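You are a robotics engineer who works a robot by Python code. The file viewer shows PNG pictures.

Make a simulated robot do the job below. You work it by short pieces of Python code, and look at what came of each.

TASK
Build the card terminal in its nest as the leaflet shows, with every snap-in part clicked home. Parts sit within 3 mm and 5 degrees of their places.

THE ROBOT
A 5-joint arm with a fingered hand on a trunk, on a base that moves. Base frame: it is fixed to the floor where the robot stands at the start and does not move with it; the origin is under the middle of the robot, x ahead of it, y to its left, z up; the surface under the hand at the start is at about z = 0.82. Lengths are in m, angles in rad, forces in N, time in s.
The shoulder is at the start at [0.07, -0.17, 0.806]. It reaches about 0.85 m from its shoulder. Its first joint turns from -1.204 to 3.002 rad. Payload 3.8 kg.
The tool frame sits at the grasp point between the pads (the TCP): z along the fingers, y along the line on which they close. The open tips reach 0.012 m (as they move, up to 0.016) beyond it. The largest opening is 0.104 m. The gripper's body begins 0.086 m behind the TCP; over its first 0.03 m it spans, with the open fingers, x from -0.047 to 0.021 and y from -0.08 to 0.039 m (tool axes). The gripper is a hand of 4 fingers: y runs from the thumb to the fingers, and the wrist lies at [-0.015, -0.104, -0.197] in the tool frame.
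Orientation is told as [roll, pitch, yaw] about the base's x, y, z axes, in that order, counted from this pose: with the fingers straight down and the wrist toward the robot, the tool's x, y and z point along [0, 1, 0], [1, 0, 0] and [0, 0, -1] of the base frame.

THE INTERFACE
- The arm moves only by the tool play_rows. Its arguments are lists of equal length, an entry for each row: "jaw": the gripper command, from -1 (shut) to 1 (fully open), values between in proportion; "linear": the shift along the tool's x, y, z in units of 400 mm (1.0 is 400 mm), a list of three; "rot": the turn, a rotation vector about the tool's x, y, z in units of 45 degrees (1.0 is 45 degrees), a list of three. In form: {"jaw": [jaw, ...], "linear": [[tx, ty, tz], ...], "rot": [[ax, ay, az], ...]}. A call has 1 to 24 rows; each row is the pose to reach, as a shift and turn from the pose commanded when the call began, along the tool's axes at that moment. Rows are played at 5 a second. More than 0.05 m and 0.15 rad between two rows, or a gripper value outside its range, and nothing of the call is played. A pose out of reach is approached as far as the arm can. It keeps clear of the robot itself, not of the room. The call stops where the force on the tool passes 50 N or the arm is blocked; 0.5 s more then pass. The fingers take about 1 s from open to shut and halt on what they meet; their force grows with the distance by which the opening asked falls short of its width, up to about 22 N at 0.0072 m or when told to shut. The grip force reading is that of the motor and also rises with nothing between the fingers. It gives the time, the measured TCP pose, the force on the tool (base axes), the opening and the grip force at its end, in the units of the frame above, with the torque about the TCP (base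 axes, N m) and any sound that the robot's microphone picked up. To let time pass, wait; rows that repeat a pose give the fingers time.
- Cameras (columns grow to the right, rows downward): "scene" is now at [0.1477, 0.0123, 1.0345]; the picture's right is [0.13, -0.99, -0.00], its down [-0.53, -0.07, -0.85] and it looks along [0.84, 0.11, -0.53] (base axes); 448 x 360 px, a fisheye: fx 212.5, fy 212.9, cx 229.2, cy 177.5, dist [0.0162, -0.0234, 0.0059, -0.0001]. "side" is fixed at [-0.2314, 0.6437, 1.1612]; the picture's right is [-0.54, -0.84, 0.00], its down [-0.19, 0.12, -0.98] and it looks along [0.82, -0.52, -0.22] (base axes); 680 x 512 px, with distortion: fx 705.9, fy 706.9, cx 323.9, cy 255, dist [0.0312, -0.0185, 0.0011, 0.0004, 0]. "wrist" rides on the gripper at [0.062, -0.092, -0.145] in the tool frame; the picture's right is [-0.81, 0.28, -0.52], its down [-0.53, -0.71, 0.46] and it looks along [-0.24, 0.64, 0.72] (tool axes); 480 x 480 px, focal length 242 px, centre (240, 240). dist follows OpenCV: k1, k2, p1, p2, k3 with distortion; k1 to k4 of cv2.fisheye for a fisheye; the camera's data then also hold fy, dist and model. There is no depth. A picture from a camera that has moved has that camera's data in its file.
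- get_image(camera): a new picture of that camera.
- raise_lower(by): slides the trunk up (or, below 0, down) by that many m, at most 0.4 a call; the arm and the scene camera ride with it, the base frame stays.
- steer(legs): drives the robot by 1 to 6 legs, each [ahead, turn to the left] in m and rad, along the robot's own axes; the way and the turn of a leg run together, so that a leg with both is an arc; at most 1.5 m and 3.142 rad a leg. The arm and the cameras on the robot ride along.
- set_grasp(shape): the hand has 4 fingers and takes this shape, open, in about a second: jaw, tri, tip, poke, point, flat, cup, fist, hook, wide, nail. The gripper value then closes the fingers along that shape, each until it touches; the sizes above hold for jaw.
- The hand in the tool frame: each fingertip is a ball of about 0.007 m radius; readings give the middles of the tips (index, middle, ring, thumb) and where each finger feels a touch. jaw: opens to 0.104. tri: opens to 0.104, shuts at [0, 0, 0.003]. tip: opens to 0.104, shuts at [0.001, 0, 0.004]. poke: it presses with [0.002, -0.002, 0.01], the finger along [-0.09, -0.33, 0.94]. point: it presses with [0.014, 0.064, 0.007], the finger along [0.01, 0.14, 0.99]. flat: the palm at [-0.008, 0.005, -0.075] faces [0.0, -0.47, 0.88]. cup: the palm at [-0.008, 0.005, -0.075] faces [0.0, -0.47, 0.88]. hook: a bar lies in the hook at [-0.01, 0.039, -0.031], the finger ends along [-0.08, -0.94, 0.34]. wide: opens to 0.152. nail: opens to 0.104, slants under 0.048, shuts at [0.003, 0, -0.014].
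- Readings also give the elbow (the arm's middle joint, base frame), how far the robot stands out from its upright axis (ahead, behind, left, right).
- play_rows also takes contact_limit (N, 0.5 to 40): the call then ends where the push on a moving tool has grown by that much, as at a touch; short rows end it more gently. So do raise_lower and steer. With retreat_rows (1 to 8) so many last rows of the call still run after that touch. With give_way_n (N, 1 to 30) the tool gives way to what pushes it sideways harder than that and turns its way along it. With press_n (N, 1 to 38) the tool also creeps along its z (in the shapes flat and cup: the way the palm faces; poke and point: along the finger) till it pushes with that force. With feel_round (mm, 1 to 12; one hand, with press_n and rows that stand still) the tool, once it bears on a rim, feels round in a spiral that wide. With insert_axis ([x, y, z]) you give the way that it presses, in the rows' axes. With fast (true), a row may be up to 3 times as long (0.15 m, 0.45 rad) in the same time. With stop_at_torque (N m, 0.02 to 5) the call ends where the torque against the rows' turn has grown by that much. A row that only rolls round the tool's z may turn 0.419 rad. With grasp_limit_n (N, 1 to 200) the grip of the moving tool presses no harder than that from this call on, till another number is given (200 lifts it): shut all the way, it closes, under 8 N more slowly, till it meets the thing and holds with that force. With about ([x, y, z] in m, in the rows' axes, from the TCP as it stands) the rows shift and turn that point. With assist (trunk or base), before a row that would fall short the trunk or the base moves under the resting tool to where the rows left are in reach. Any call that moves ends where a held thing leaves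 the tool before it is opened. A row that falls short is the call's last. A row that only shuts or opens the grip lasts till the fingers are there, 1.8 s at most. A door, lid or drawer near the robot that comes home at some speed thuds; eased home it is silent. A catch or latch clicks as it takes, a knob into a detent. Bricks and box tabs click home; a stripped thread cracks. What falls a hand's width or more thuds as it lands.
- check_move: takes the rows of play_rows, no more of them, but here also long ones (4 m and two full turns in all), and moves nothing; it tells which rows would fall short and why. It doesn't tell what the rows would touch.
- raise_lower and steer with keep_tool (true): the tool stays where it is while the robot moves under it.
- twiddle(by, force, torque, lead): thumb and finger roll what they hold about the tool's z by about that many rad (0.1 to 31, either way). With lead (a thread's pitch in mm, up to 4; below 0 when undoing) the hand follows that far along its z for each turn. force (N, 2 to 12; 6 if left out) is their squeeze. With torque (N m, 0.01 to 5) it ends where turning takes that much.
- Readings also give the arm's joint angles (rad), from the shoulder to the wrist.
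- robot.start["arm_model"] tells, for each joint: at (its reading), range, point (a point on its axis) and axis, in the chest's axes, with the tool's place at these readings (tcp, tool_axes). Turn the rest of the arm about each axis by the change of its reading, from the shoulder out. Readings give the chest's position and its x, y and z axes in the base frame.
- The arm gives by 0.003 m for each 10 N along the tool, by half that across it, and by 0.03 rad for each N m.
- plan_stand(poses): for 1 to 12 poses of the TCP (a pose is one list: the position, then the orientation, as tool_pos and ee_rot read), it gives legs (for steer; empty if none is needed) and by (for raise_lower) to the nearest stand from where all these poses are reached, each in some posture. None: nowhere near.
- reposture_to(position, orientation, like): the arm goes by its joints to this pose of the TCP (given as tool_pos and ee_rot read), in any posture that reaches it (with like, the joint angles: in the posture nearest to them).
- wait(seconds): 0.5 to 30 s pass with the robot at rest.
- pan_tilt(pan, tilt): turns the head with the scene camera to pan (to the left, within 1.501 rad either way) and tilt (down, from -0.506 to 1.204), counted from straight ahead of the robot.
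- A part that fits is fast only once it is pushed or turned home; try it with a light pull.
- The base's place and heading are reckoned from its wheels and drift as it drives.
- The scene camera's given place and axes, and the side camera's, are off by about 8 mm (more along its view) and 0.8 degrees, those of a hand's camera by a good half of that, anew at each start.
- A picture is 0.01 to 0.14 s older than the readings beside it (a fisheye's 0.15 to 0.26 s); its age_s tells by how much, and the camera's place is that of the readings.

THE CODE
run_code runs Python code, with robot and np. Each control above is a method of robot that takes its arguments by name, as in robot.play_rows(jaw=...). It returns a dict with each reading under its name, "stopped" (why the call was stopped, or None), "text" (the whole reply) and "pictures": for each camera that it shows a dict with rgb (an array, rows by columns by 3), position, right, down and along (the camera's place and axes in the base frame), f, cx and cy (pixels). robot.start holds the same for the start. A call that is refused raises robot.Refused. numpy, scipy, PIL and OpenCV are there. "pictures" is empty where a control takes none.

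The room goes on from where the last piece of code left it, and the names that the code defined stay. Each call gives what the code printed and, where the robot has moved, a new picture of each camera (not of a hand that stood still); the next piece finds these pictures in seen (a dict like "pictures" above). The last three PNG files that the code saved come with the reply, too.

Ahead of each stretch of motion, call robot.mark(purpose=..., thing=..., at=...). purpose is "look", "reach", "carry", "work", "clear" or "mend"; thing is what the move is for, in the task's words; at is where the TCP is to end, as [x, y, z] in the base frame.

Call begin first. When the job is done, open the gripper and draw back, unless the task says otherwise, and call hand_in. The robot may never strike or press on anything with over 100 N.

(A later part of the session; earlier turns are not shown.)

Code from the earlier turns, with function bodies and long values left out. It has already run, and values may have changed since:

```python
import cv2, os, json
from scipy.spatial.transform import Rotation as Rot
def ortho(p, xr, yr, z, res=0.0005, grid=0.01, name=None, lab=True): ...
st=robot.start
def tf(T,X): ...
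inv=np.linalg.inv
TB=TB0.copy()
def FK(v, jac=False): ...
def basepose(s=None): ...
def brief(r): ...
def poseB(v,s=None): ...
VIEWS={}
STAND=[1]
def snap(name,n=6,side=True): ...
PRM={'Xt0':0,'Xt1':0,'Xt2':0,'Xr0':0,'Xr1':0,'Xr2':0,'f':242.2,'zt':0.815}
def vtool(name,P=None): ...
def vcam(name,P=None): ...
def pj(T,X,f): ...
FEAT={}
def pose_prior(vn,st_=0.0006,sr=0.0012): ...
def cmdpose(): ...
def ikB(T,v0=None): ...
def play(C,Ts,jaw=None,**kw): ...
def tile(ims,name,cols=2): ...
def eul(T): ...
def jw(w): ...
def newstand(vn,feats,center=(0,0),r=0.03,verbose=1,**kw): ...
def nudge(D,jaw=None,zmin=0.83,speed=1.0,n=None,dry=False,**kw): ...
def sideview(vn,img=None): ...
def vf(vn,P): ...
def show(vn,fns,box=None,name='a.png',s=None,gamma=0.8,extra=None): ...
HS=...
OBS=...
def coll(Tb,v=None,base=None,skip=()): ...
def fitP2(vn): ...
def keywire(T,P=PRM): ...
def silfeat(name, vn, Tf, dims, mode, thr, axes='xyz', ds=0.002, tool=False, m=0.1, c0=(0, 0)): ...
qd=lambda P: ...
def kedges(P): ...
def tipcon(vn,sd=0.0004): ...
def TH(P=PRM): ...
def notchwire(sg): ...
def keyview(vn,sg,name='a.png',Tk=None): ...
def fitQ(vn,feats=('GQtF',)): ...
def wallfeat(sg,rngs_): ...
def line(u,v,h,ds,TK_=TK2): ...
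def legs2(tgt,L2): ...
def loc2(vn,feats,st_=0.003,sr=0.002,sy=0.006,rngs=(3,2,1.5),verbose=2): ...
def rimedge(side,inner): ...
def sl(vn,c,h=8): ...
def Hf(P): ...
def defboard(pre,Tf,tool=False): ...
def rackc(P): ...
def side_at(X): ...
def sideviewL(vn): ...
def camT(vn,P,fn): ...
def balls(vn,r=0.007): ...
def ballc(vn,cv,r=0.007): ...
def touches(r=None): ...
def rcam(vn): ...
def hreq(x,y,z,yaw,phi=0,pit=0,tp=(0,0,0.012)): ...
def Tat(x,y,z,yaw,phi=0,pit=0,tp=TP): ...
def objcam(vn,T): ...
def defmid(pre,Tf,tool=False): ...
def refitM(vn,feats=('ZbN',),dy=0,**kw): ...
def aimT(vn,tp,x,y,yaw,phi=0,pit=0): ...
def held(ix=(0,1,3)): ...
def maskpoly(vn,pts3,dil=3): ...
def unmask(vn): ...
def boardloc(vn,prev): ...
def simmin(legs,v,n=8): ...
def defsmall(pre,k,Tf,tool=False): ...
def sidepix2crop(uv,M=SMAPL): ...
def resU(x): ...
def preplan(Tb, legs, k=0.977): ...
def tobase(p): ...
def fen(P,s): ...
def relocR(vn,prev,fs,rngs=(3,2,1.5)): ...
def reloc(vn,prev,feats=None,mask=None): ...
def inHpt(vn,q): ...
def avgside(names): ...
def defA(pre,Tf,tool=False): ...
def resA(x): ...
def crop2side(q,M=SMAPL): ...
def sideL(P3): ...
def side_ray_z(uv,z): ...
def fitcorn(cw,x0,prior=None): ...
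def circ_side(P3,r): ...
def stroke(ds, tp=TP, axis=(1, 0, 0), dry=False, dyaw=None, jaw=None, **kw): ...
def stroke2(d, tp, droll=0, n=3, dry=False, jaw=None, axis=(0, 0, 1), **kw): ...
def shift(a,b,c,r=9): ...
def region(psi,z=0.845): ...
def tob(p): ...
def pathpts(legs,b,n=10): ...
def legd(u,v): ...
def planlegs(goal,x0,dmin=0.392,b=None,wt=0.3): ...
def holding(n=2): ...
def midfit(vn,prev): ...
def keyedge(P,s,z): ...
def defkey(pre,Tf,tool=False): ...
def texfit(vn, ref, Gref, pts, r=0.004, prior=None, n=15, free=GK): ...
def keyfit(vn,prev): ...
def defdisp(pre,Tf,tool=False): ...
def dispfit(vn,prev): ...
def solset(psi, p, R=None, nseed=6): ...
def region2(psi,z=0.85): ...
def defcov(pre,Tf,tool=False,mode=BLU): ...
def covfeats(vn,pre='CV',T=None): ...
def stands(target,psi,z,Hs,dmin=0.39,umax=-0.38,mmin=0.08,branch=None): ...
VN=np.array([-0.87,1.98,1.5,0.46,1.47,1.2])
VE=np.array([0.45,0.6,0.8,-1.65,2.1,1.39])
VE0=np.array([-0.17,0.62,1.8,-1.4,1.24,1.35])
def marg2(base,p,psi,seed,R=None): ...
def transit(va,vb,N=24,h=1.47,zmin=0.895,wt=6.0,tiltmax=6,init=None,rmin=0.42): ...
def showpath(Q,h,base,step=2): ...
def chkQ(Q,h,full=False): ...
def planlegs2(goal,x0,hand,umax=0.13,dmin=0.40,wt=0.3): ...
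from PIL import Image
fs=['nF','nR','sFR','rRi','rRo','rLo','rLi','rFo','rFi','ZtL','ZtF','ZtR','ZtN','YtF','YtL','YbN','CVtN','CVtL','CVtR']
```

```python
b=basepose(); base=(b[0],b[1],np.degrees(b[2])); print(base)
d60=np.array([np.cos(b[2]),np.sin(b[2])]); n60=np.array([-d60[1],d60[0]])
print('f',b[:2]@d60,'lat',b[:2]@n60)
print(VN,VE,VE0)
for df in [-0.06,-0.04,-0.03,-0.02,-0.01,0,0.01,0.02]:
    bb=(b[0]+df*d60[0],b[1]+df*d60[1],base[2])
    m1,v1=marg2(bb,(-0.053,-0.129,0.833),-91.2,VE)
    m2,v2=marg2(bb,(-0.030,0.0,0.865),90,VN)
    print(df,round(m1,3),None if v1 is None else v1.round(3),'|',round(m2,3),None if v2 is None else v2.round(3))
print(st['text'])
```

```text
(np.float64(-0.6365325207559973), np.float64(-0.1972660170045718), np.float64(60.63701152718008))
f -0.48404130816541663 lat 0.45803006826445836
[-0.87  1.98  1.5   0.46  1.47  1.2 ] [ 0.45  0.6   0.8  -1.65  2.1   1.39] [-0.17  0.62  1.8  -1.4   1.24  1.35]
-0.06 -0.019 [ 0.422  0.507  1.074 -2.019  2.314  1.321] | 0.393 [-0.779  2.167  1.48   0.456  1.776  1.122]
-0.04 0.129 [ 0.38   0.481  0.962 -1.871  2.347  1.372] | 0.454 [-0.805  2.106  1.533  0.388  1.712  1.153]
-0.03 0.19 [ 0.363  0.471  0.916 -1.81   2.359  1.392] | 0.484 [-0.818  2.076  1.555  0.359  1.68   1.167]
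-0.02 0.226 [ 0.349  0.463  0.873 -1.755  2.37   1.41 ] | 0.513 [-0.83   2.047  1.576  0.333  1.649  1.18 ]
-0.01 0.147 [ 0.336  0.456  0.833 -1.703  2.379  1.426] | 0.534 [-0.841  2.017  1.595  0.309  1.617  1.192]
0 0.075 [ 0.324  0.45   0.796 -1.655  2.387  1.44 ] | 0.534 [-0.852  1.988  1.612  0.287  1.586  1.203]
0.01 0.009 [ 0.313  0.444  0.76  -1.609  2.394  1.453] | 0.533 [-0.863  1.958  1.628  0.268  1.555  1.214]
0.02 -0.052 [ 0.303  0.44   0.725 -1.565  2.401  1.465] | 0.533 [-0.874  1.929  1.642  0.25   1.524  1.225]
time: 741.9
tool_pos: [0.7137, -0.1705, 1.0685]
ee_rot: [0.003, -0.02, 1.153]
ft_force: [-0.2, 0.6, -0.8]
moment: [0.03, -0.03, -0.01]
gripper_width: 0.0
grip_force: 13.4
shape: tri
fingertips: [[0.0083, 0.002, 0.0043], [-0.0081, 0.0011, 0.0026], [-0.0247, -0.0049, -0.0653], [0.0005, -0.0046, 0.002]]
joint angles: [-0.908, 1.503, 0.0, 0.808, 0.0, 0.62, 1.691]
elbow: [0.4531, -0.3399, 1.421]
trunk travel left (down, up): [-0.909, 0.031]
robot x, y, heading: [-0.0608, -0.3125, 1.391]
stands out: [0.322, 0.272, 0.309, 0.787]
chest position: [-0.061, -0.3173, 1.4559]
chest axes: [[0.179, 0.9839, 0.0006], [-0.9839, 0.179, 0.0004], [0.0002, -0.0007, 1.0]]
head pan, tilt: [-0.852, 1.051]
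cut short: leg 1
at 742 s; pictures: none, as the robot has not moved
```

```python
print(OBS)
print({k:round(PRM[k]*1000,1) for k in PRM if k.startswith('CV')})
sc=tob(VIEWS['v0']['scene'])
Image.fromarray(VIEWS['v0']['scene']['rgb']).resize((1344,1080),Image.LANCZOS).save('a.png')
o1=ortho(vcam('v0'),(-0.14,0.14),(-0.30,-0.04),0.8195+0.022,res=0.0003,grid=0.02)
Image.fromarray(o1).save('b.png')
print(list(VIEWS)[-30:])
```

```text
{'housing': (0, 0, 0.098, 0.042, 0, 0.039), 'nest': (0, 0, 0.113, 0.058, 0, 0.01), 'tray': (0.022, -0.27, 0.079, 0.08, 0, 0.027), 'cover': (-0.055, -0.13, 0.07, 0.045, 0, 0.011), 'rack': (0.145, 0.29, 0.08, 0.125, -4, 0.028), 'roll': (0.212, 0.095, 0.018, 0.033, 0, 0.034), 'lid': (0.305, 0.099, 0.032, 0.043, 0, 0.02), 'rack2': (0.29, 0.26, 0.02, 0.09, 0, 0.016), 'fix': (-0.055, 0.79, 0.06, 0.13, 0, 0.135), 'fix2': (0.11, 0.85, 0.08, 0.2, 0, 0.07), 'nleaf': (0.33, 0.8, 0.07, 0.23, 0, 0.3), 'nleaf0': (0.24, 0.8, 0.04, 0.23, 0, 0.12)}
{'CVx': np.float64(-52.8), 'CVy': np.float64(-129.3), 'CVz': np.float64(830.2), 'CVa': np.float64(3120.0), 'CVp': 0, 'CVr': 0, 'CVL': np.float64(136.1), 'CVW': np.float64(84.0), 'CVk0': np.float64(-54.7), 'CVk1': np.float64(-1.1), 'CVd0': np.float64(18.2), 'CVd1': np.float64(56.8), 'CVw': np.float64(51.8), 'CVS': np.float64(7.9), 'CVT': 2.5}
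['s22', 's23', 't0', 't1', 't2', 't3', 't4', 't5', 't6', 't7', 't8', 't9', 't10', 't11', 't12', 't13', 't14', 'u0', 'u1', 'u2', 'u3', 'u4', 'u5', 'u6', 'u7', 'u8', 'u9', 'u10', 'u11', 'v0']
at 742 s; pictures: a.png, b.png
```

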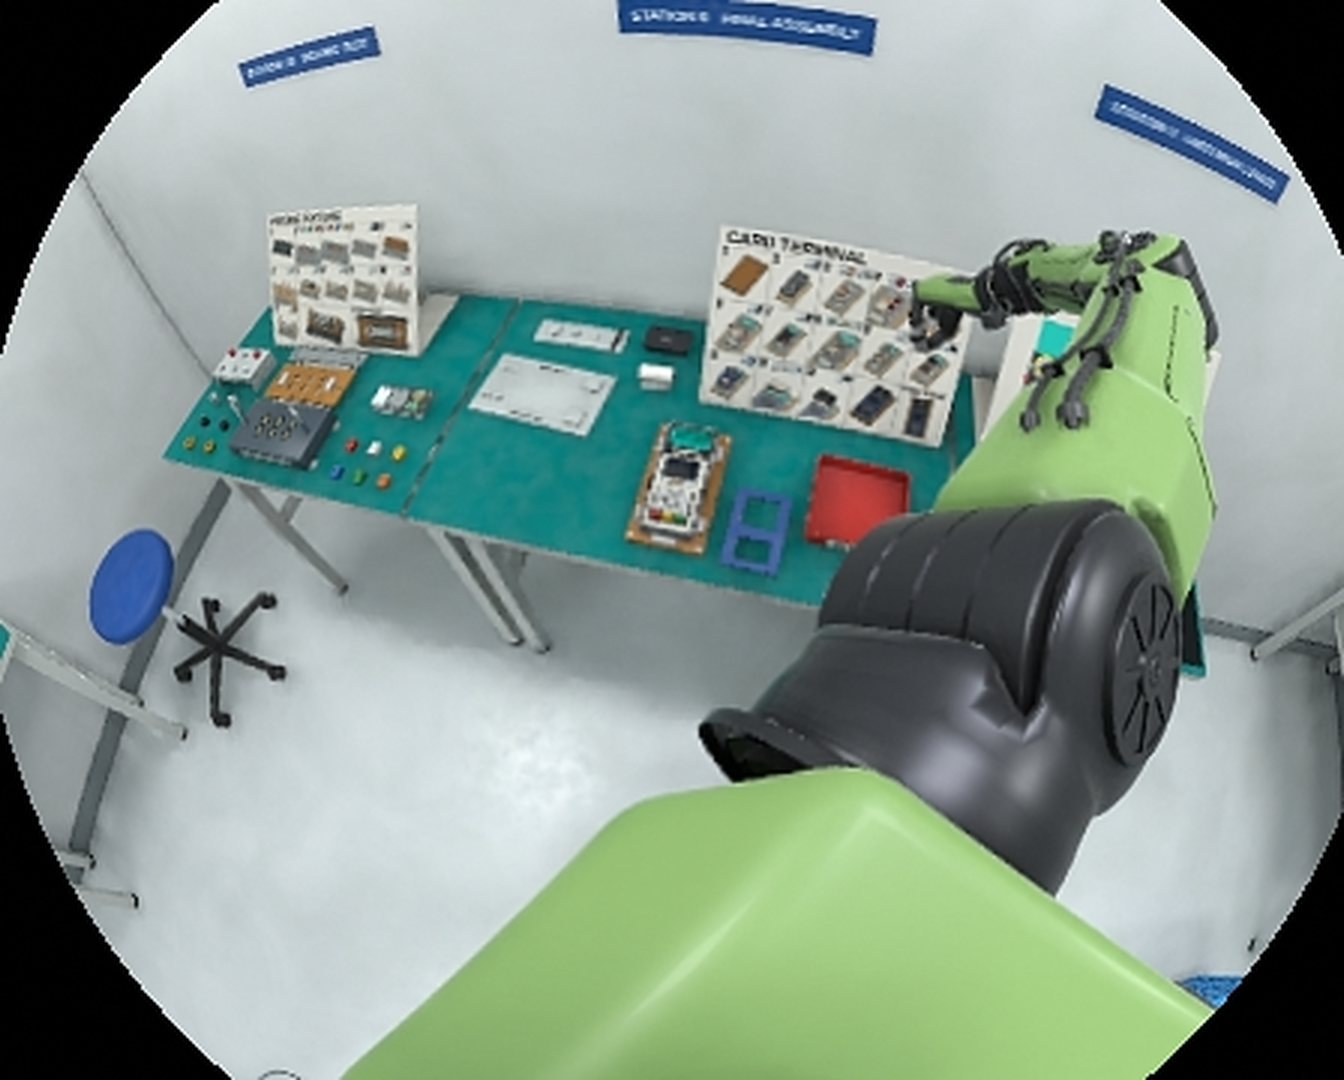

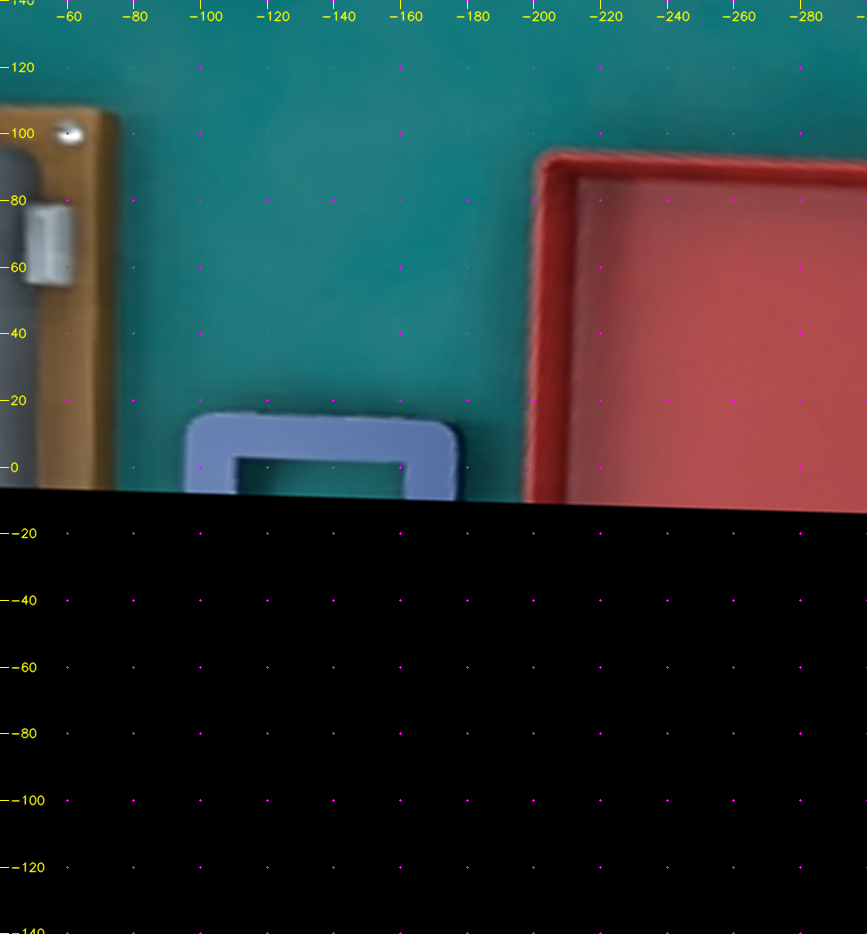

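```python
for k,p in VIEWS.items():
    s=p.get('st',{})
    if s.get('gripper_width',0)>0.075 and 'side' in p and 'side_of' not in p:
        try:
            T=vtool(k); print(k,s.get('shape'),s['gripper_width'],'psi %.0f'%np.degrees(np.arctan2(T[1,1],T[0,1])),(T[:3,3]*1000).round(),np.array(s['fingertips'])[0])
        except Exception as e: pass
print(HS.round(3))
```

```text
h1 jaw 0.1039 psi -178 [-43. 176. 985.] [0.0059 0.0578 0.003 ]
h2 jaw 0.1039 psi -178 [-42. 177. 902.] [0.0059 0.0578 0.003 ]
h3 jaw 0.1039 psi -178 [-37. 177. 841.] [0.0059 0.0578 0.003 ]
h4 jaw 0.0788 psi -178 [-37. 177. 841.] [0.0061 0.0456 0.0038]
h5 jaw 0.0794 psi -178 [-36. 176. 940.] [0.0061 0.0456 0.0038]
h6 jaw 0.0784 psi 90 [-26. -22. 913.] [0.0061 0.0456 0.0038]
h7 jaw 0.0784 psi 90 [-29. -14. 867.] [0.0061 0.0456 0.0038]
h8 jaw 0.0784 psi 90 [-29. -16. 852.] [0.0061 0.0456 0.0038]
h9 jaw 0.0972 psi 90 [-29. -16. 907.] [0.0067 0.0539 0.0033]
b1 tri 0.0752 psi 73 [ 130. -131.  965.] [0.0085 0.0429 0.0044]
r19 tri 0.0805 psi 83 [-13.   1. 885.] [0.0094 0.0468 0.0036]
s0 tri 0.0806 psi 83 [162. 285. 885.] [0.0094 0.0468 0.0036]
s1 tri 0.0806 psi 83 [150. 291. 855.] [0.0094 0.0468 0.0036]
s2 tri 0.0807 psi 83 [151. 290. 836.] [0.0094 0.0468 0.0036]
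[[ 0.     0.03  -0.009  0.008]
 [ 0.     0.043 -0.03   0.009]
 [ 0.003  0.035 -0.055  0.009]
 [ 0.005  0.025 -0.08   0.012]
 [-0.012  0.028 -0.032  0.009]
 [-0.01   0.002 -0.033  0.008]
 [-0.028  0.024 -0.04   0.009]
 [-0.026 -0.003 -0.042  0.008]
 [-0.031  0.024 -0.062  0.009]
 [-0.034  0.022 -0.085  0.013]
 [ 0.    -0.027 -0.015  0.01 ]
 [ 0.002 -0.032 -0.032  0.01 ]
 [ 0.003 -0.036 -0.05   0.013]
 [ 0.004 -0.032 -0.085  0.018]
 [-0.03  -0.005 -0.105  0.018]
 [ 0.003  0.    -0.105  0.018]
 [-0.025 -0.035 -0.125  0.024]
 [-0.002 -0.04  -0.125  0.024]
 [-0.015 -0.065 -0.148  0.04 ]
 [-0.015 -0.104 -0.197  0.055]
 [ 0.066 -0.097 -0.155  0.027]]
at 742 s; pictures: none, as the robot has not moved
```

```python
def prof(vn,x0=0.006,yr=(-0.09,0.09),zr=(-0.075,0.025),res=0.0002):
    sv=sideview(vn); T=vtool(vn); cT=camT(sv,PRM,'nN'); f=vf(sv,PRM)
    ys=np.arange(yr[0],yr[1],res); zs=np.arange(zr[0],zr[1],res); ZZ,YY=np.meshgrid(zs,ys,indexing='ij')
    X=tf(T,np.c_[np.full(YY.size,x0),YY.ravel(),ZZ.ravel()]); uv=pj(cT,X,f).reshape(YY.shape+(2,)).astype(np.float32)
    o=cv2.remap(VIEWS[sv]['rgb'],uv[...,0],uv[...,1],cv2.INTER_CUBIC); o=np.ascontiguousarray((255*(o/255.)**0.7).astype(np.uint8))
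    for y in np.arange(yr[0],yr[1],0.01):
        c=int(round((y-yr[0])/res)); cv2.putText(o,'%d'%round(y*1000),(c-10,12),0,0.35,(255,255,0),1)
        for z in np.arange(-0.07,zr[1],0.01):
            r=int(round((z-zr[0])/res)); cv2.circle(o,(c,r),1,(255,0,255),-1); cv2.putText(o,'%d'%round(z*1000),(0,r+4),0,0.35,(255,255,0),1)
    return o
tile([prof('h9'),prof('r19'),prof('s1')],'a.png',cols=1)
Image.fromarray(VIEWS['v0']['side']['rgb']).resize((1360,1024),Image.LANCZOS).save('b.png')
```

```text
at 742 s; pictures: a.png, b.png
```

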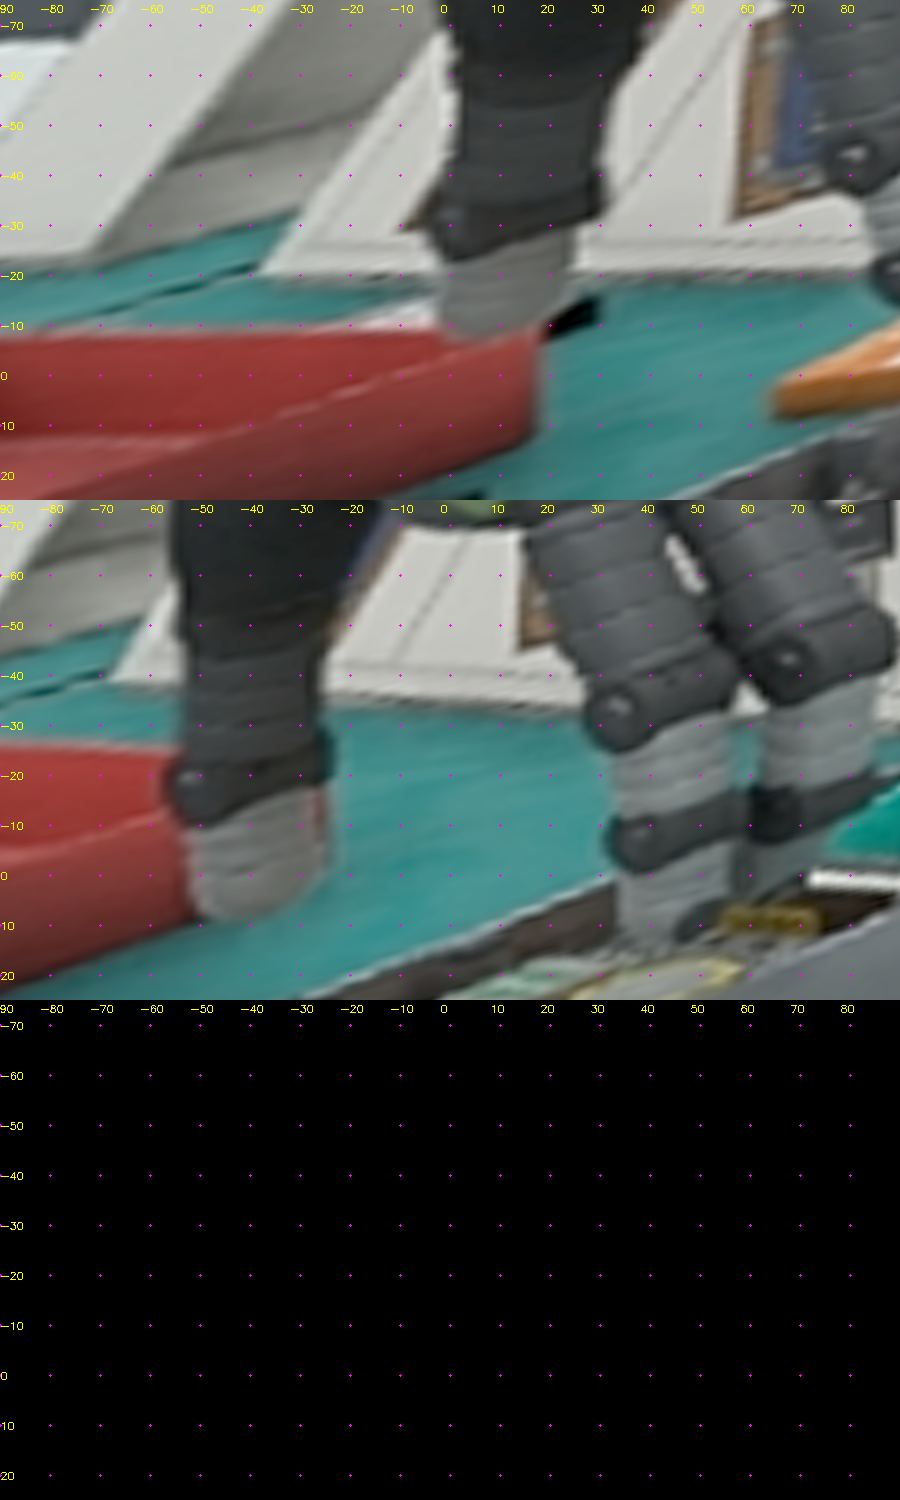

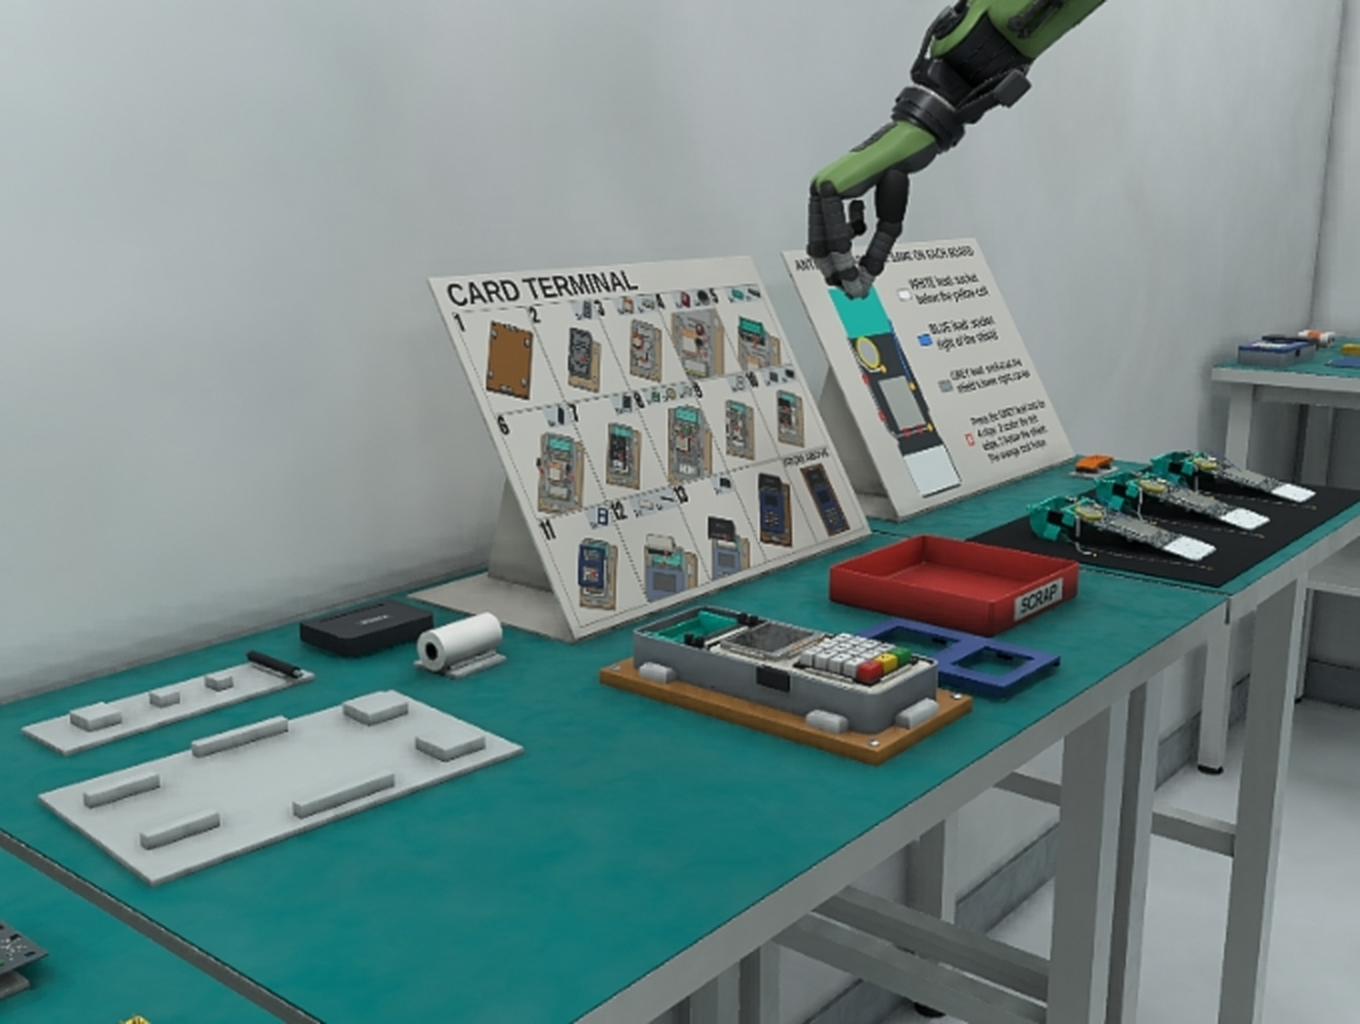

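```python
HS0=HS.copy()
HSW=np.array([[0.009,0.053,0.004,0.008],[-0.008,0.053,0.003,0.008],[0.008,0.054,-0.015,0.009],[-0.009,0.054,-0.015,0.009],[0.006,0.055,-0.04,0.01],[-0.011,0.055,-0.04,0.01],[0,-0.054,0.002,0.0095],[0,-0.053,-0.02,0.011],[0,-0.048,-0.045,0.013]])
HS=np.vstack([HSW,HS0[3:4],HS0[6:10],HS0[13:]])
OBS['tray']=(0.021,-0.277,0.079,0.08,-1.7,0.027)
Tp=Tat(-0.051,-0.1285,0.8335,-91.2,0,-1,tp=(0,0,0))
vE=ikB(inv(TB)@Tp,VE); print(vE, inv(FK(vE,True)[2])[:5,:2].round(1))
C=cmdpose(); vc=ikB(C); print(vc)
for h in [1.456,1.48]:
    Q,c=transit(vc,vE,N=22,h=h,zmin=0.885); print('h',h,'cost',c); showpath(Q,h,base,step=1)
```

```text
[ 0.3108  0.4616  0.8666 -1.7266  2.3819  1.4245] [[ 1.3 -2.1]
 [ 0.7 -1.1]
 [ 3.8  5.3]
 [-4.9 -3.4]
 [-0.9  1.4]]
[-0.9073  1.504   0.8098  0.6178  1.6906  1.4558]
h 1.456 cost 0.3695667156344894
[-0.91  1.5   0.81  0.62  1.69] tcp [ 142. -312. 1069.] psi 47 tilt 1.2 elbow [ 0.07 -0.51  1.42] (0.1121, 'leaflet', 1)
[-0.89  1.46  0.88  0.51  1.69] tcp [ 131. -313. 1044.] psi 44 tilt 1.8 elbow [ 0.06 -0.51  1.41] (0.1075, 'leaflet', 1)
[-0.88  1.41  0.95  0.39  1.68] tcp [ 119. -312. 1021.] psi 40 tilt 2.4 elbow [ 0.05 -0.5   1.4 ] (0.1048, 'leaflet', 1)
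[-0.86  1.35  1.02  0.27  1.68] tcp [ 106. -311.  999.] psi 36 tilt 3.0 elbow [ 0.03 -0.5   1.39] (0.1034, 'leaflet', 1)
[-0.83  1.3   1.09  0.16  1.67] tcp [  93. -309.  978.] psi 32 tilt 3.6 elbow [ 0.02 -0.5   1.37] (0.1031, 'leaflet', 1)
[-0.8   1.24  1.15  0.04  1.67] tcp [  80. -307.  960.] psi 28 tilt 4.3 elbow [ 0.01 -0.49  1.36] (0.0965, 'tray', 6)
[-0.77  1.18  1.2  -0.09  1.67] tcp [  68. -303.  943.] psi 23 tilt 4.9 elbow [ 0.   -0.48  1.34] (0.079, 'tray', 6)
[-0.73  1.12  1.25 -0.21  1.67] tcp [  57. -298.  927.] psi 17 tilt 5.4 elbow [-0.01 -0.47  1.32] (0.0632, 'tray', 6)
[-0.68  1.05  1.28 -0.34  1.67] tcp [  46. -292.  914.] psi 11 tilt 5.8 elbow [-0.01 -0.46  1.31] (0.0494, 'tray', 6)
[-0.62  0.99  1.32 -0.47  1.67] tcp [  37. -284.  902.] psi 5 tilt 6.0 elbow [-0.01 -0.45  1.29] (0.0377, 'tray', 6)
[-0.56  0.93  1.34 -0.6   1.68] tcp [  30. -275.  893.] psi -1 tilt 6.0 elbow [-0.01 -0.44  1.27] (0.0284, 'tray', 6)
[-0.5   0.88  1.35 -0.73  1.69] tcp [  26. -265.  887.] psi -8 tilt 6.0 elbow [-0.01 -0.43  1.25] (0.0227, 'tray', 6)
[-0.42  0.83  1.35 -0.86  1.72] tcp [  24. -253.  885.] psi -15 tilt 6.0 elbow [ 0.   -0.42  1.24] (0.0205, 'tray', 6)
[-0.34  0.79  1.34 -0.99  1.75] tcp [  25. -240.  885.] psi -23 tilt 5.9 elbow [ 0.02 -0.41  1.22] (0.0207, 'tray', 6)
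[-0.26  0.75  1.32 -1.11  1.79] tcp [  24. -228.  885.] psi -30 tilt 5.6 elbow [ 0.04 -0.4   1.21] (0.0213, 'tray', 6)
[-0.17  0.72  1.29 -1.22  1.83] tcp [  22. -216.  885.] psi -38 tilt 5.0 elbow [ 0.05 -0.39  1.2 ] (0.0246, 'tray', 6)
[-0.09  0.68  1.25 -1.33  1.89] tcp [  18. -204.  885.] psi -46 tilt 4.2 elbow [ 0.08 -0.38  1.19] (0.0288, 'tray', 0)
[-0.01  0.65  1.2  -1.42  1.95] tcp [  14. -192.  885.] psi -54 tilt 3.5 elbow [ 0.1  -0.37  1.18] (0.0281, 'tray', 0)
[ 0.07  0.62  1.15 -1.51  2.03] tcp [   8. -179.  887.] psi -62 tilt 3.1 elbow [ 0.12 -0.37  1.18] (0.0286, 'tray', 0)
[ 0.14  0.59  1.09 -1.58  2.11] tcp [   3. -165.  888.] psi -70 tilt 2.9 elbow [ 0.14 -0.36  1.18] (0.0298, 'tray', 0)
[ 0.21  0.56  1.02 -1.65  2.19] tcp [  -4. -151.  889.] psi -78 tilt 2.8 elbow [ 0.16 -0.35  1.18] (0.03, 'tray', 0)
[ 0.27  0.52  0.95 -1.69  2.29] tcp [ -18. -138.  884.] psi -85 tilt 2.3 elbow [ 0.18 -0.34  1.18] (0.0259, 'tray', 0)
[ 0.31  0.46  0.87 -1.73  2.38] tcp [ -51. -129.  865.] psi -91 tilt 1.0 elbow [ 0.19 -0.32  1.18] (0.0116, 'tray', 0)
h 1.48 cost 0.3338265637472022
[-0.91  1.5   0.81  0.62  1.69] tcp [ 142. -312. 1093.] psi 47 tilt 1.2 elbow [ 0.07 -0.51  1.44] (0.1242, 'leaflet', 1)
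[-0.89  1.45  0.87  0.51  1.69] tcp [ 132. -316. 1068.] psi 44 tilt 1.9 elbow [ 0.06 -0.51  1.43] (0.1192, 'leaflet', 1)
[-0.87  1.4   0.94  0.4   1.68] tcp [ 120. -319. 1045.] psi 40 tilt 2.5 elbow [ 0.04 -0.5   1.42] (0.1158, 'leaflet', 1)
[-0.85  1.34  0.99  0.29  1.68] tcp [ 108. -321. 1023.] psi 36 tilt 3.1 elbow [ 0.03 -0.5   1.41] (0.1135, 'leaflet', 1)
[-0.83  1.29  1.05  0.18  1.68] tcp [  96. -322. 1002.] psi 31 tilt 3.7 elbow [ 0.02 -0.5   1.39] (0.1121, 'leaflet', 1)
[-0.8   1.23  1.1   0.07  1.68] tcp [  84. -322.  982.] psi 26 tilt 4.4 elbow [ 0.01 -0.49  1.38] (0.1112, 'leaflet', 1)
[-0.76  1.16  1.14 -0.05  1.68] tcp [  73. -321.  964.] psi 21 tilt 5.0 elbow [-0.   -0.48  1.36] (0.1003, 'tray', 6)
[-0.72  1.1   1.18 -0.17  1.68] tcp [  63. -318.  947.] psi 15 tilt 5.5 elbow [-0.01 -0.47  1.34] (0.0829, 'tray', 6)
[-0.67  1.04  1.21 -0.29  1.68] tcp [  53. -314.  931.] psi 9 tilt 5.8 elbow [-0.01 -0.46  1.33] (0.0671, 'tray', 6)
[-0.61  0.97  1.23 -0.41  1.69] tcp [  45. -308.  918.] psi 3 tilt 6.0 elbow [-0.01 -0.45  1.31] (0.0531, 'tray', 6)
[-0.55  0.92  1.24 -0.54  1.7 ] tcp [  37. -300.  906.] psi -4 tilt 6.0 elbow [-0.01 -0.44  1.29] (0.0414, 'tray', 6)
[-0.48  0.86  1.24 -0.66  1.72] tcp [  33. -290.  897.] psi -11 tilt 5.9 elbow [-0.01 -0.43  1.27] (0.0328, 'tray', 6)
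[-0.41  0.82  1.24 -0.79  1.75] tcp [  29. -278.  891.] psi -18 tilt 5.7 elbow [ 0.01 -0.42  1.25] (0.0268, 'tray', 6)
[-0.33  0.77  1.23 -0.91  1.78] tcp [  26. -266.  887.] psi -26 tilt 5.4 elbow [ 0.02 -0.41  1.24] (0.0233, 'tray', 6)
[-0.25  0.73  1.21 -1.02  1.82] tcp [  23. -253.  885.] psi -33 tilt 5.0 elbow [ 0.04 -0.4   1.23] (0.0222, 'tray', 6)
[-0.18  0.7   1.19 -1.14  1.86] tcp [  20. -239.  885.] psi -40 tilt 4.5 elbow [ 0.05 -0.39  1.22] (0.0228, 'tray', 6)
[-0.1   0.67  1.16 -1.24  1.92] tcp [  15. -224.  885.] psi -48 tilt 3.9 elbow [ 0.07 -0.38  1.21] (0.0256, 'tray', 6)
[-0.02  0.63  1.12 -1.34  1.98] tcp [   9. -210.  885.] psi -56 tilt 3.3 elbow [ 0.09 -0.37  1.21] (0.0274, 'tray', 0)
[ 0.05  0.6   1.08 -1.43  2.05] tcp [   0. -194.  885.] psi -63 tilt 2.7 elbow [ 0.11 -0.36  1.2 ] (0.0265, 'tray', 0)
[ 0.12  0.56  1.03 -1.51  2.13] tcp [ -10. -179.  885.] psi -71 tilt 2.1 elbow [ 0.13 -0.35  1.2 ] (0.0259, 'tray', 0)
[ 0.18  0.53  0.98 -1.59  2.21] tcp [ -23. -162.  885.] psi -78 tilt 1.4 elbow [ 0.15 -0.34  1.2 ] (0.0256, 'tray', 0)
[ 0.25  0.5   0.92 -1.66  2.29] tcp [ -36. -146.  886.] psi -85 tilt 0.7 elbow [ 0.17 -0.33  1.2 ] (0.0269, 'tray', 0)
[ 0.31  0.46  0.87 -1.73  2.38] tcp [ -51. -129.  889.] psi -91 tilt 1.0 elbow [ 0.19 -0.32  1.2 ] (0.0325, 'housing', 6)
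at 742 s; pictures: scene, wrist, side
```

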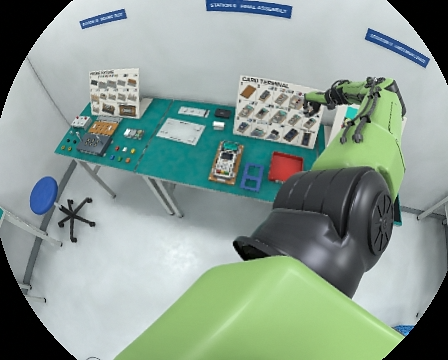

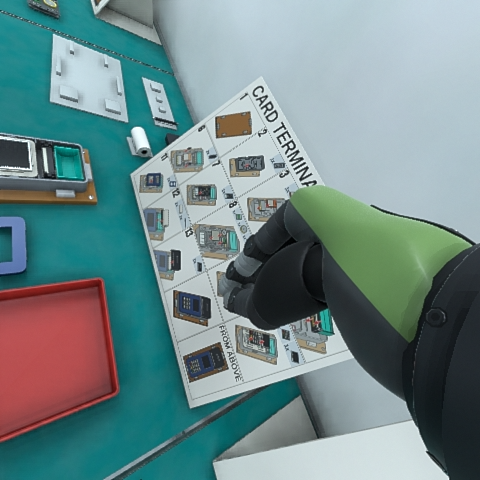

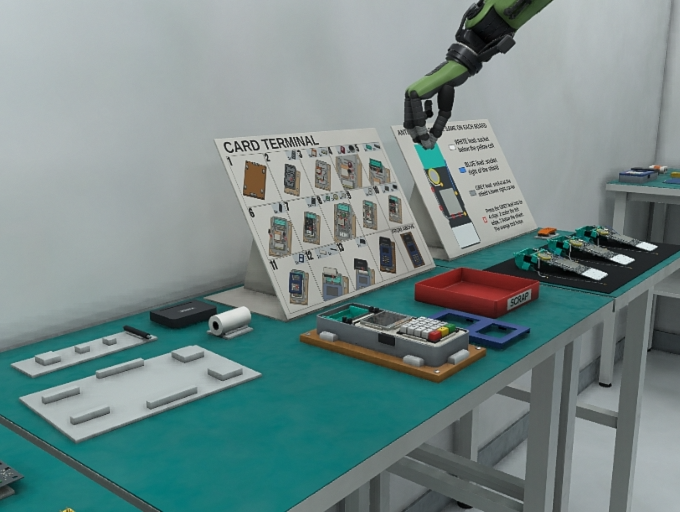

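```python
h=vc[5]
Q,c=transit(vc,vE,N=22,h=h,zmin=0.892); Ts=[poseB(np.r_[q,h]) for q in Q[1:]]
A_=[C]+Ts
print(max(np.linalg.norm(A_[i+1][:3,3]-A_[i][:3,3]) for i in range(len(Ts))),max(Rot.from_matrix(A_[i][:3,:3].T@A_[i+1][:3,:3]).magnitude() for i in range(len(Ts))))
cl=min(coll(TB@T_,np.r_[q,h]) for T_,q in zip(Ts,Q[1:])); print(cl); ck=chkQ(Q[1:],h); print(ck)
assert cl[0]>0.008 and ck.startswith('every')
robot.mark(purpose='reach',thing='top cover',at=tobase((-0.051,-0.1285,0.8335)))
r=play(C,Ts,jw(0.092)); brief(r); print(r['joint angles'], vE)
snap('v1')
Image.fromarray(VIEWS['v1']['rgb']).resize((1200,1200),Image.LANCZOS).save('a.png')
```

```text
0.04742298830694063 0.14459554058158122
(0.0114, 'tray', 0)
every row is in reach
t 747.5 stop None | tcp [ -51.5 -127.2  863.5] rpy [ -0.23  -0.86 -91.19] | F [0.2, -0.7, -0.2] M [0.03, -0.01, 0.01] | w 0.092 gf 0.0 | base [-638.  -197.9] 60.73 chest 1.4563
   >> joints allow a turn about the tool's z of: [0.0, 0.0]
[0.323, 0.463, 0.0, 0.845, 0.0, -1.717, 2.379] [ 0.3108  0.4616  0.8666 -1.7266  2.3819  1.4245]
at 748 s; pictures: scene, wrist, side, a.png
```

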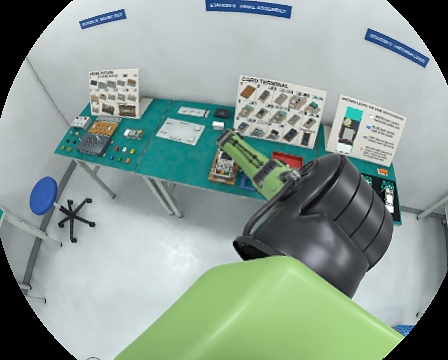

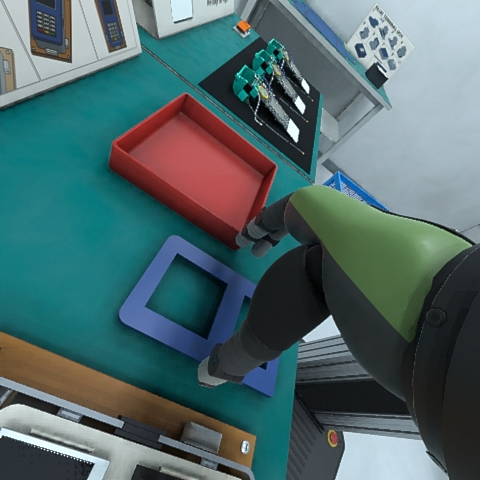

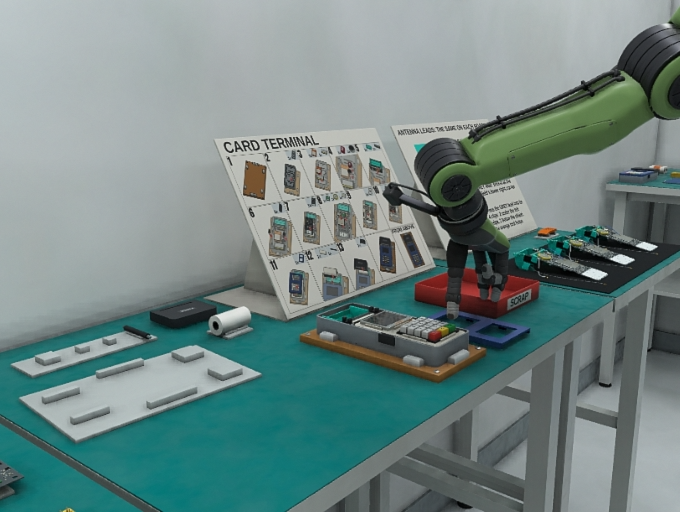

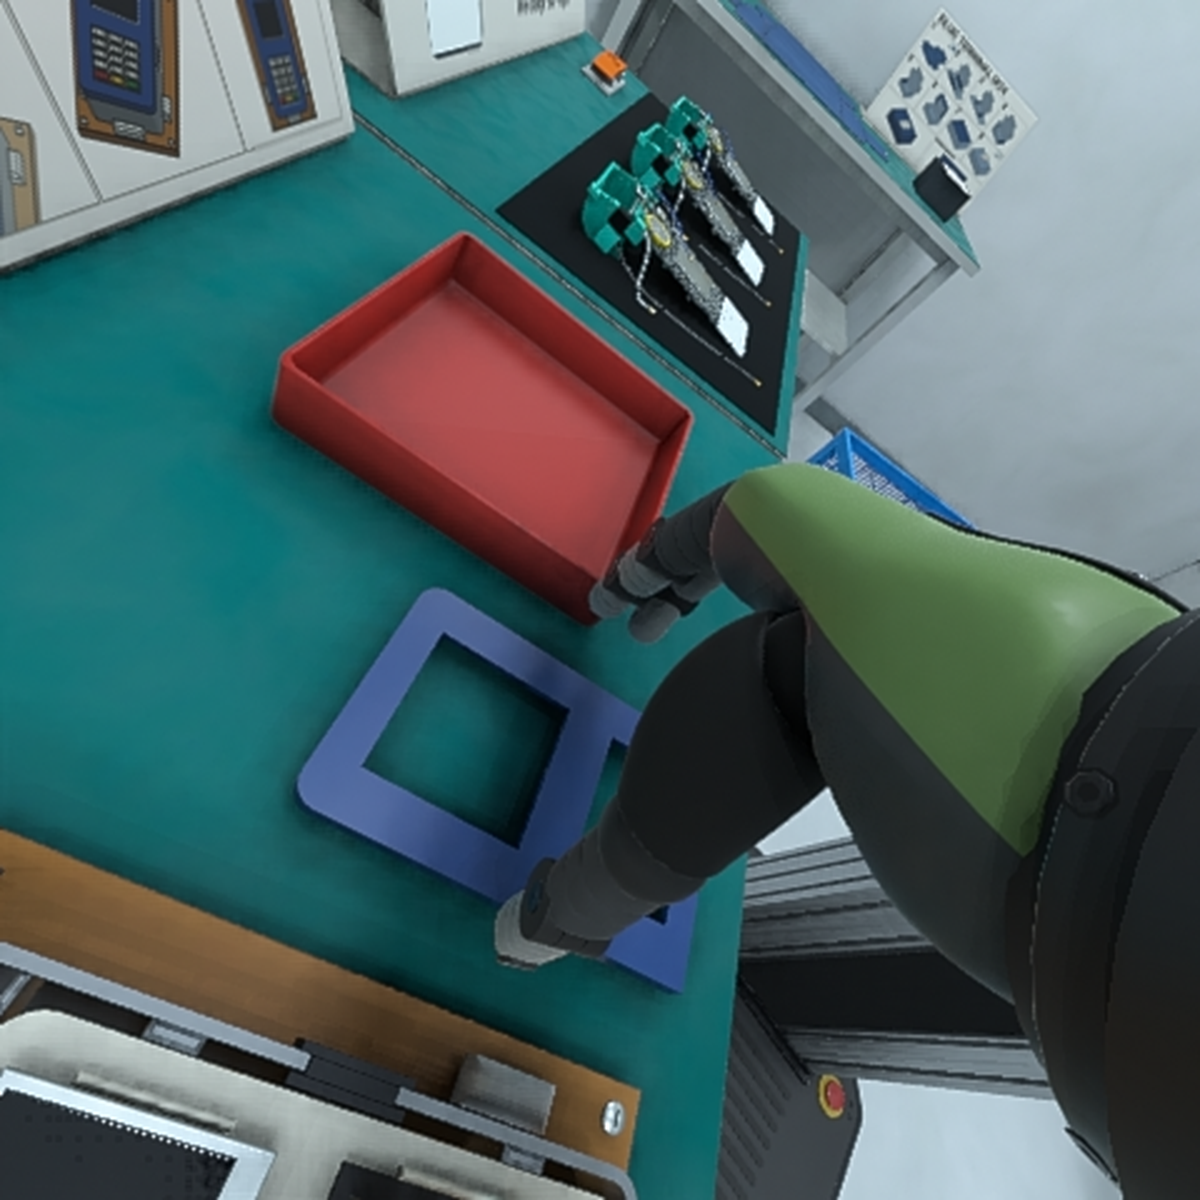

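```python
cf=covfeats('v1'); print(cf)
fs=['nR','sNR','edge','rRi','rRo']+cf
loc2('v1',fs,st_=0.004,sr=0.003,sy=0.01,rngs=(5,3,2,1.5))
show('v1',fs,box=(0,200,320,480),name='a.png')
T=vtool('v1'); print((T[:3,3]*1000).round(1),eul(T))
o=ortho(vcam('v1'),(-0.13,0.11),(-0.26,-0.04),0.8195+0.027,res=0.00025,grid=0.01); o2=ortho(vcam('v1'),(-0.13,0.11),(-0.26,-0.04),0.8195,res=0.00025,grid=0.01)
tile([o,o2],'b.png')
print(st['fingertips'])
```

```text
['CVtF', 'CVtL', 'CVtN', 'CVTR', 'CVbR', 'CVkF', 'CVkL', 'CVkN', 'CVkR', 'CVdF', 'CVdL', 'CVdN', 'CVdR']
v1:nR 23/30 0.35 | v1:sNR 10/10 0.49 | v1:edge 0/60 0.00 | v1:rRi 18/33 0.42 | v1:rRo 19/33 0.54 | v1:CVtF 5/14 0.04 | v1:CVtL 18/24 0.09 | v1:CVtN 14/14 0.16 | v1:CVTR 16/24 0.04 | v1:CVbR 8/24 0.28 | v1:CVkF 10/10 0.35 | v1:CVkL 10/10 0.20 | v1:CVkN 10/10 0.12 | v1:CVkR 10/10 0.50 | v1:CVdF 1/10 0.09 | v1:CVdL 1/10 0.29 | v1:CVdN 3/10 0.09 | v1:CVdR 2/10 0.33
v1.t0=2.01(0.12)  v1.t1=-4.69(0.05)  v1.t2=-0.66(0.17)  v1.r0=-0.00(0.12)  v1.r1=0.11(0.14)  v1.r2=0.47(0.05)
[ -49.4 -131.9  862.8] [ -49.45 -131.91  862.8 ] mm [179.13   0.34  -0.73] deg
[[0.009, 0.0536, 0.0033], [-0.0087, 0.0526, 0.0042], [-0.0247, -0.0072, -0.0555], [-0.001, -0.0535, 0.0034]]
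at 748 s; pictures: a.png, b.png
```

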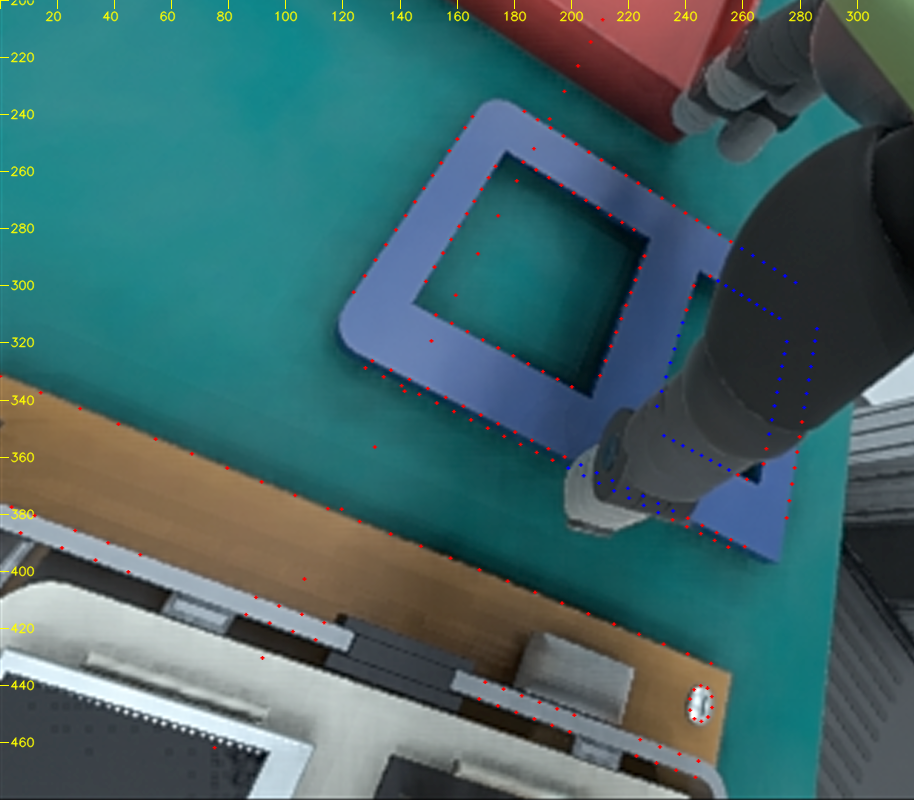

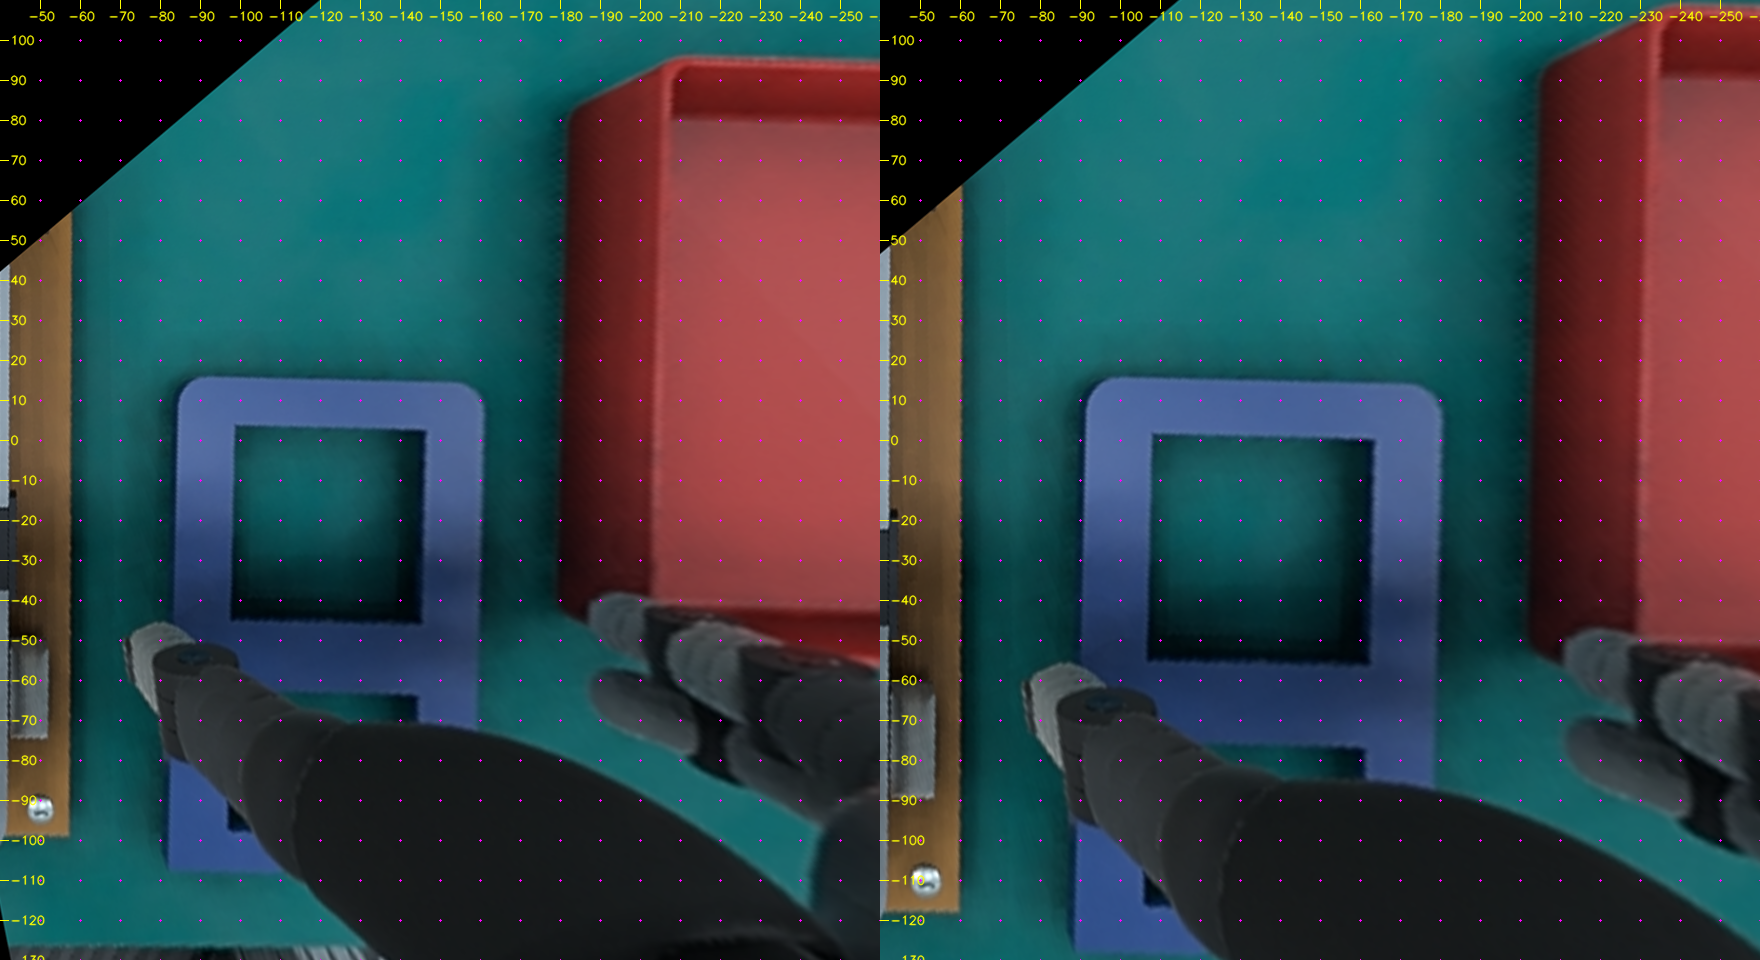

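```python
D=aimT('v1',(0,0,0),-0.0505,-0.1287,-91.2,0,-0.4)
dz=nudge(D,dry=True); print(dz)
r=nudge(D)
T=vtool('v1'); off=T[:3,3]-tf(TB,np.array(VIEWS['v1']['st']['tool_pos'])); print(off)
snap('v2')
for k in pose_prior('v2'): PRM[k]=PRM.get(k.replace('v2','v1'),0)
fs=['nR','sNR','rRi','rRo']+covfeats('v2')
relocR('v2','v1',fs)
T=vtool('v2'); print(eul(T))
```

```text
nudge mm [-1.03  3.21 -3.06] chest off -1.1
-0.0030588510622027165
nudge mm [-1.03  3.21 -3.06] chest off -1.1
t 748.1 stop None | tcp [ -51.8 -125.3  862.2] rpy [  0.17  -0.57 -91.71] | F [0.1, 0.0, 0.1] M [0.01, -0.02, -0.02] | w 0.092 gf 0.1 | base [-637.9 -198.6] 60.76 chest 1.4563
   >> joints allow a turn about the tool's z of: [0.0, 0.0]
[ 0.002  -0.0047 -0.0007]
v2:nR 23/30 0.34 | v2:sNR 10/10 0.42 | v2:rRi 18/33 0.44 | v2:rRo 19/33 0.49 | v2:CVtF 4/14 0.07 | v2:CVtL 18/24 0.10 | v2:CVtN 14/14 0.15 | v2:CVTR 17/24 0.10 | v2:CVbR 7/24 0.21 | v2:CVkF 10/10 0.31 | v2:CVkL 10/10 0.16 | v2:CVkN 10/10 0.08 | v2:CVkR 10/10 0.54 | v2:CVdF 0/10 0.00 | v2:CVdL 1/10 0.24 | v2:CVdN 4/10 0.09 | v2:CVdR 1/10 0.22
v2.t0=0.95(0.10)  v2.t1=-3.57(0.05)  v2.t2=-1.12(0.17)  v2.r0=0.02(0.09)  v2.r1=0.14(0.10)  v2.r2=0.52(0.05)
[ -50.8  -128.89  861.03] mm [179.45  -0.03  -1.19] deg
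at 748 s; pictures: scene, wrist, side
```

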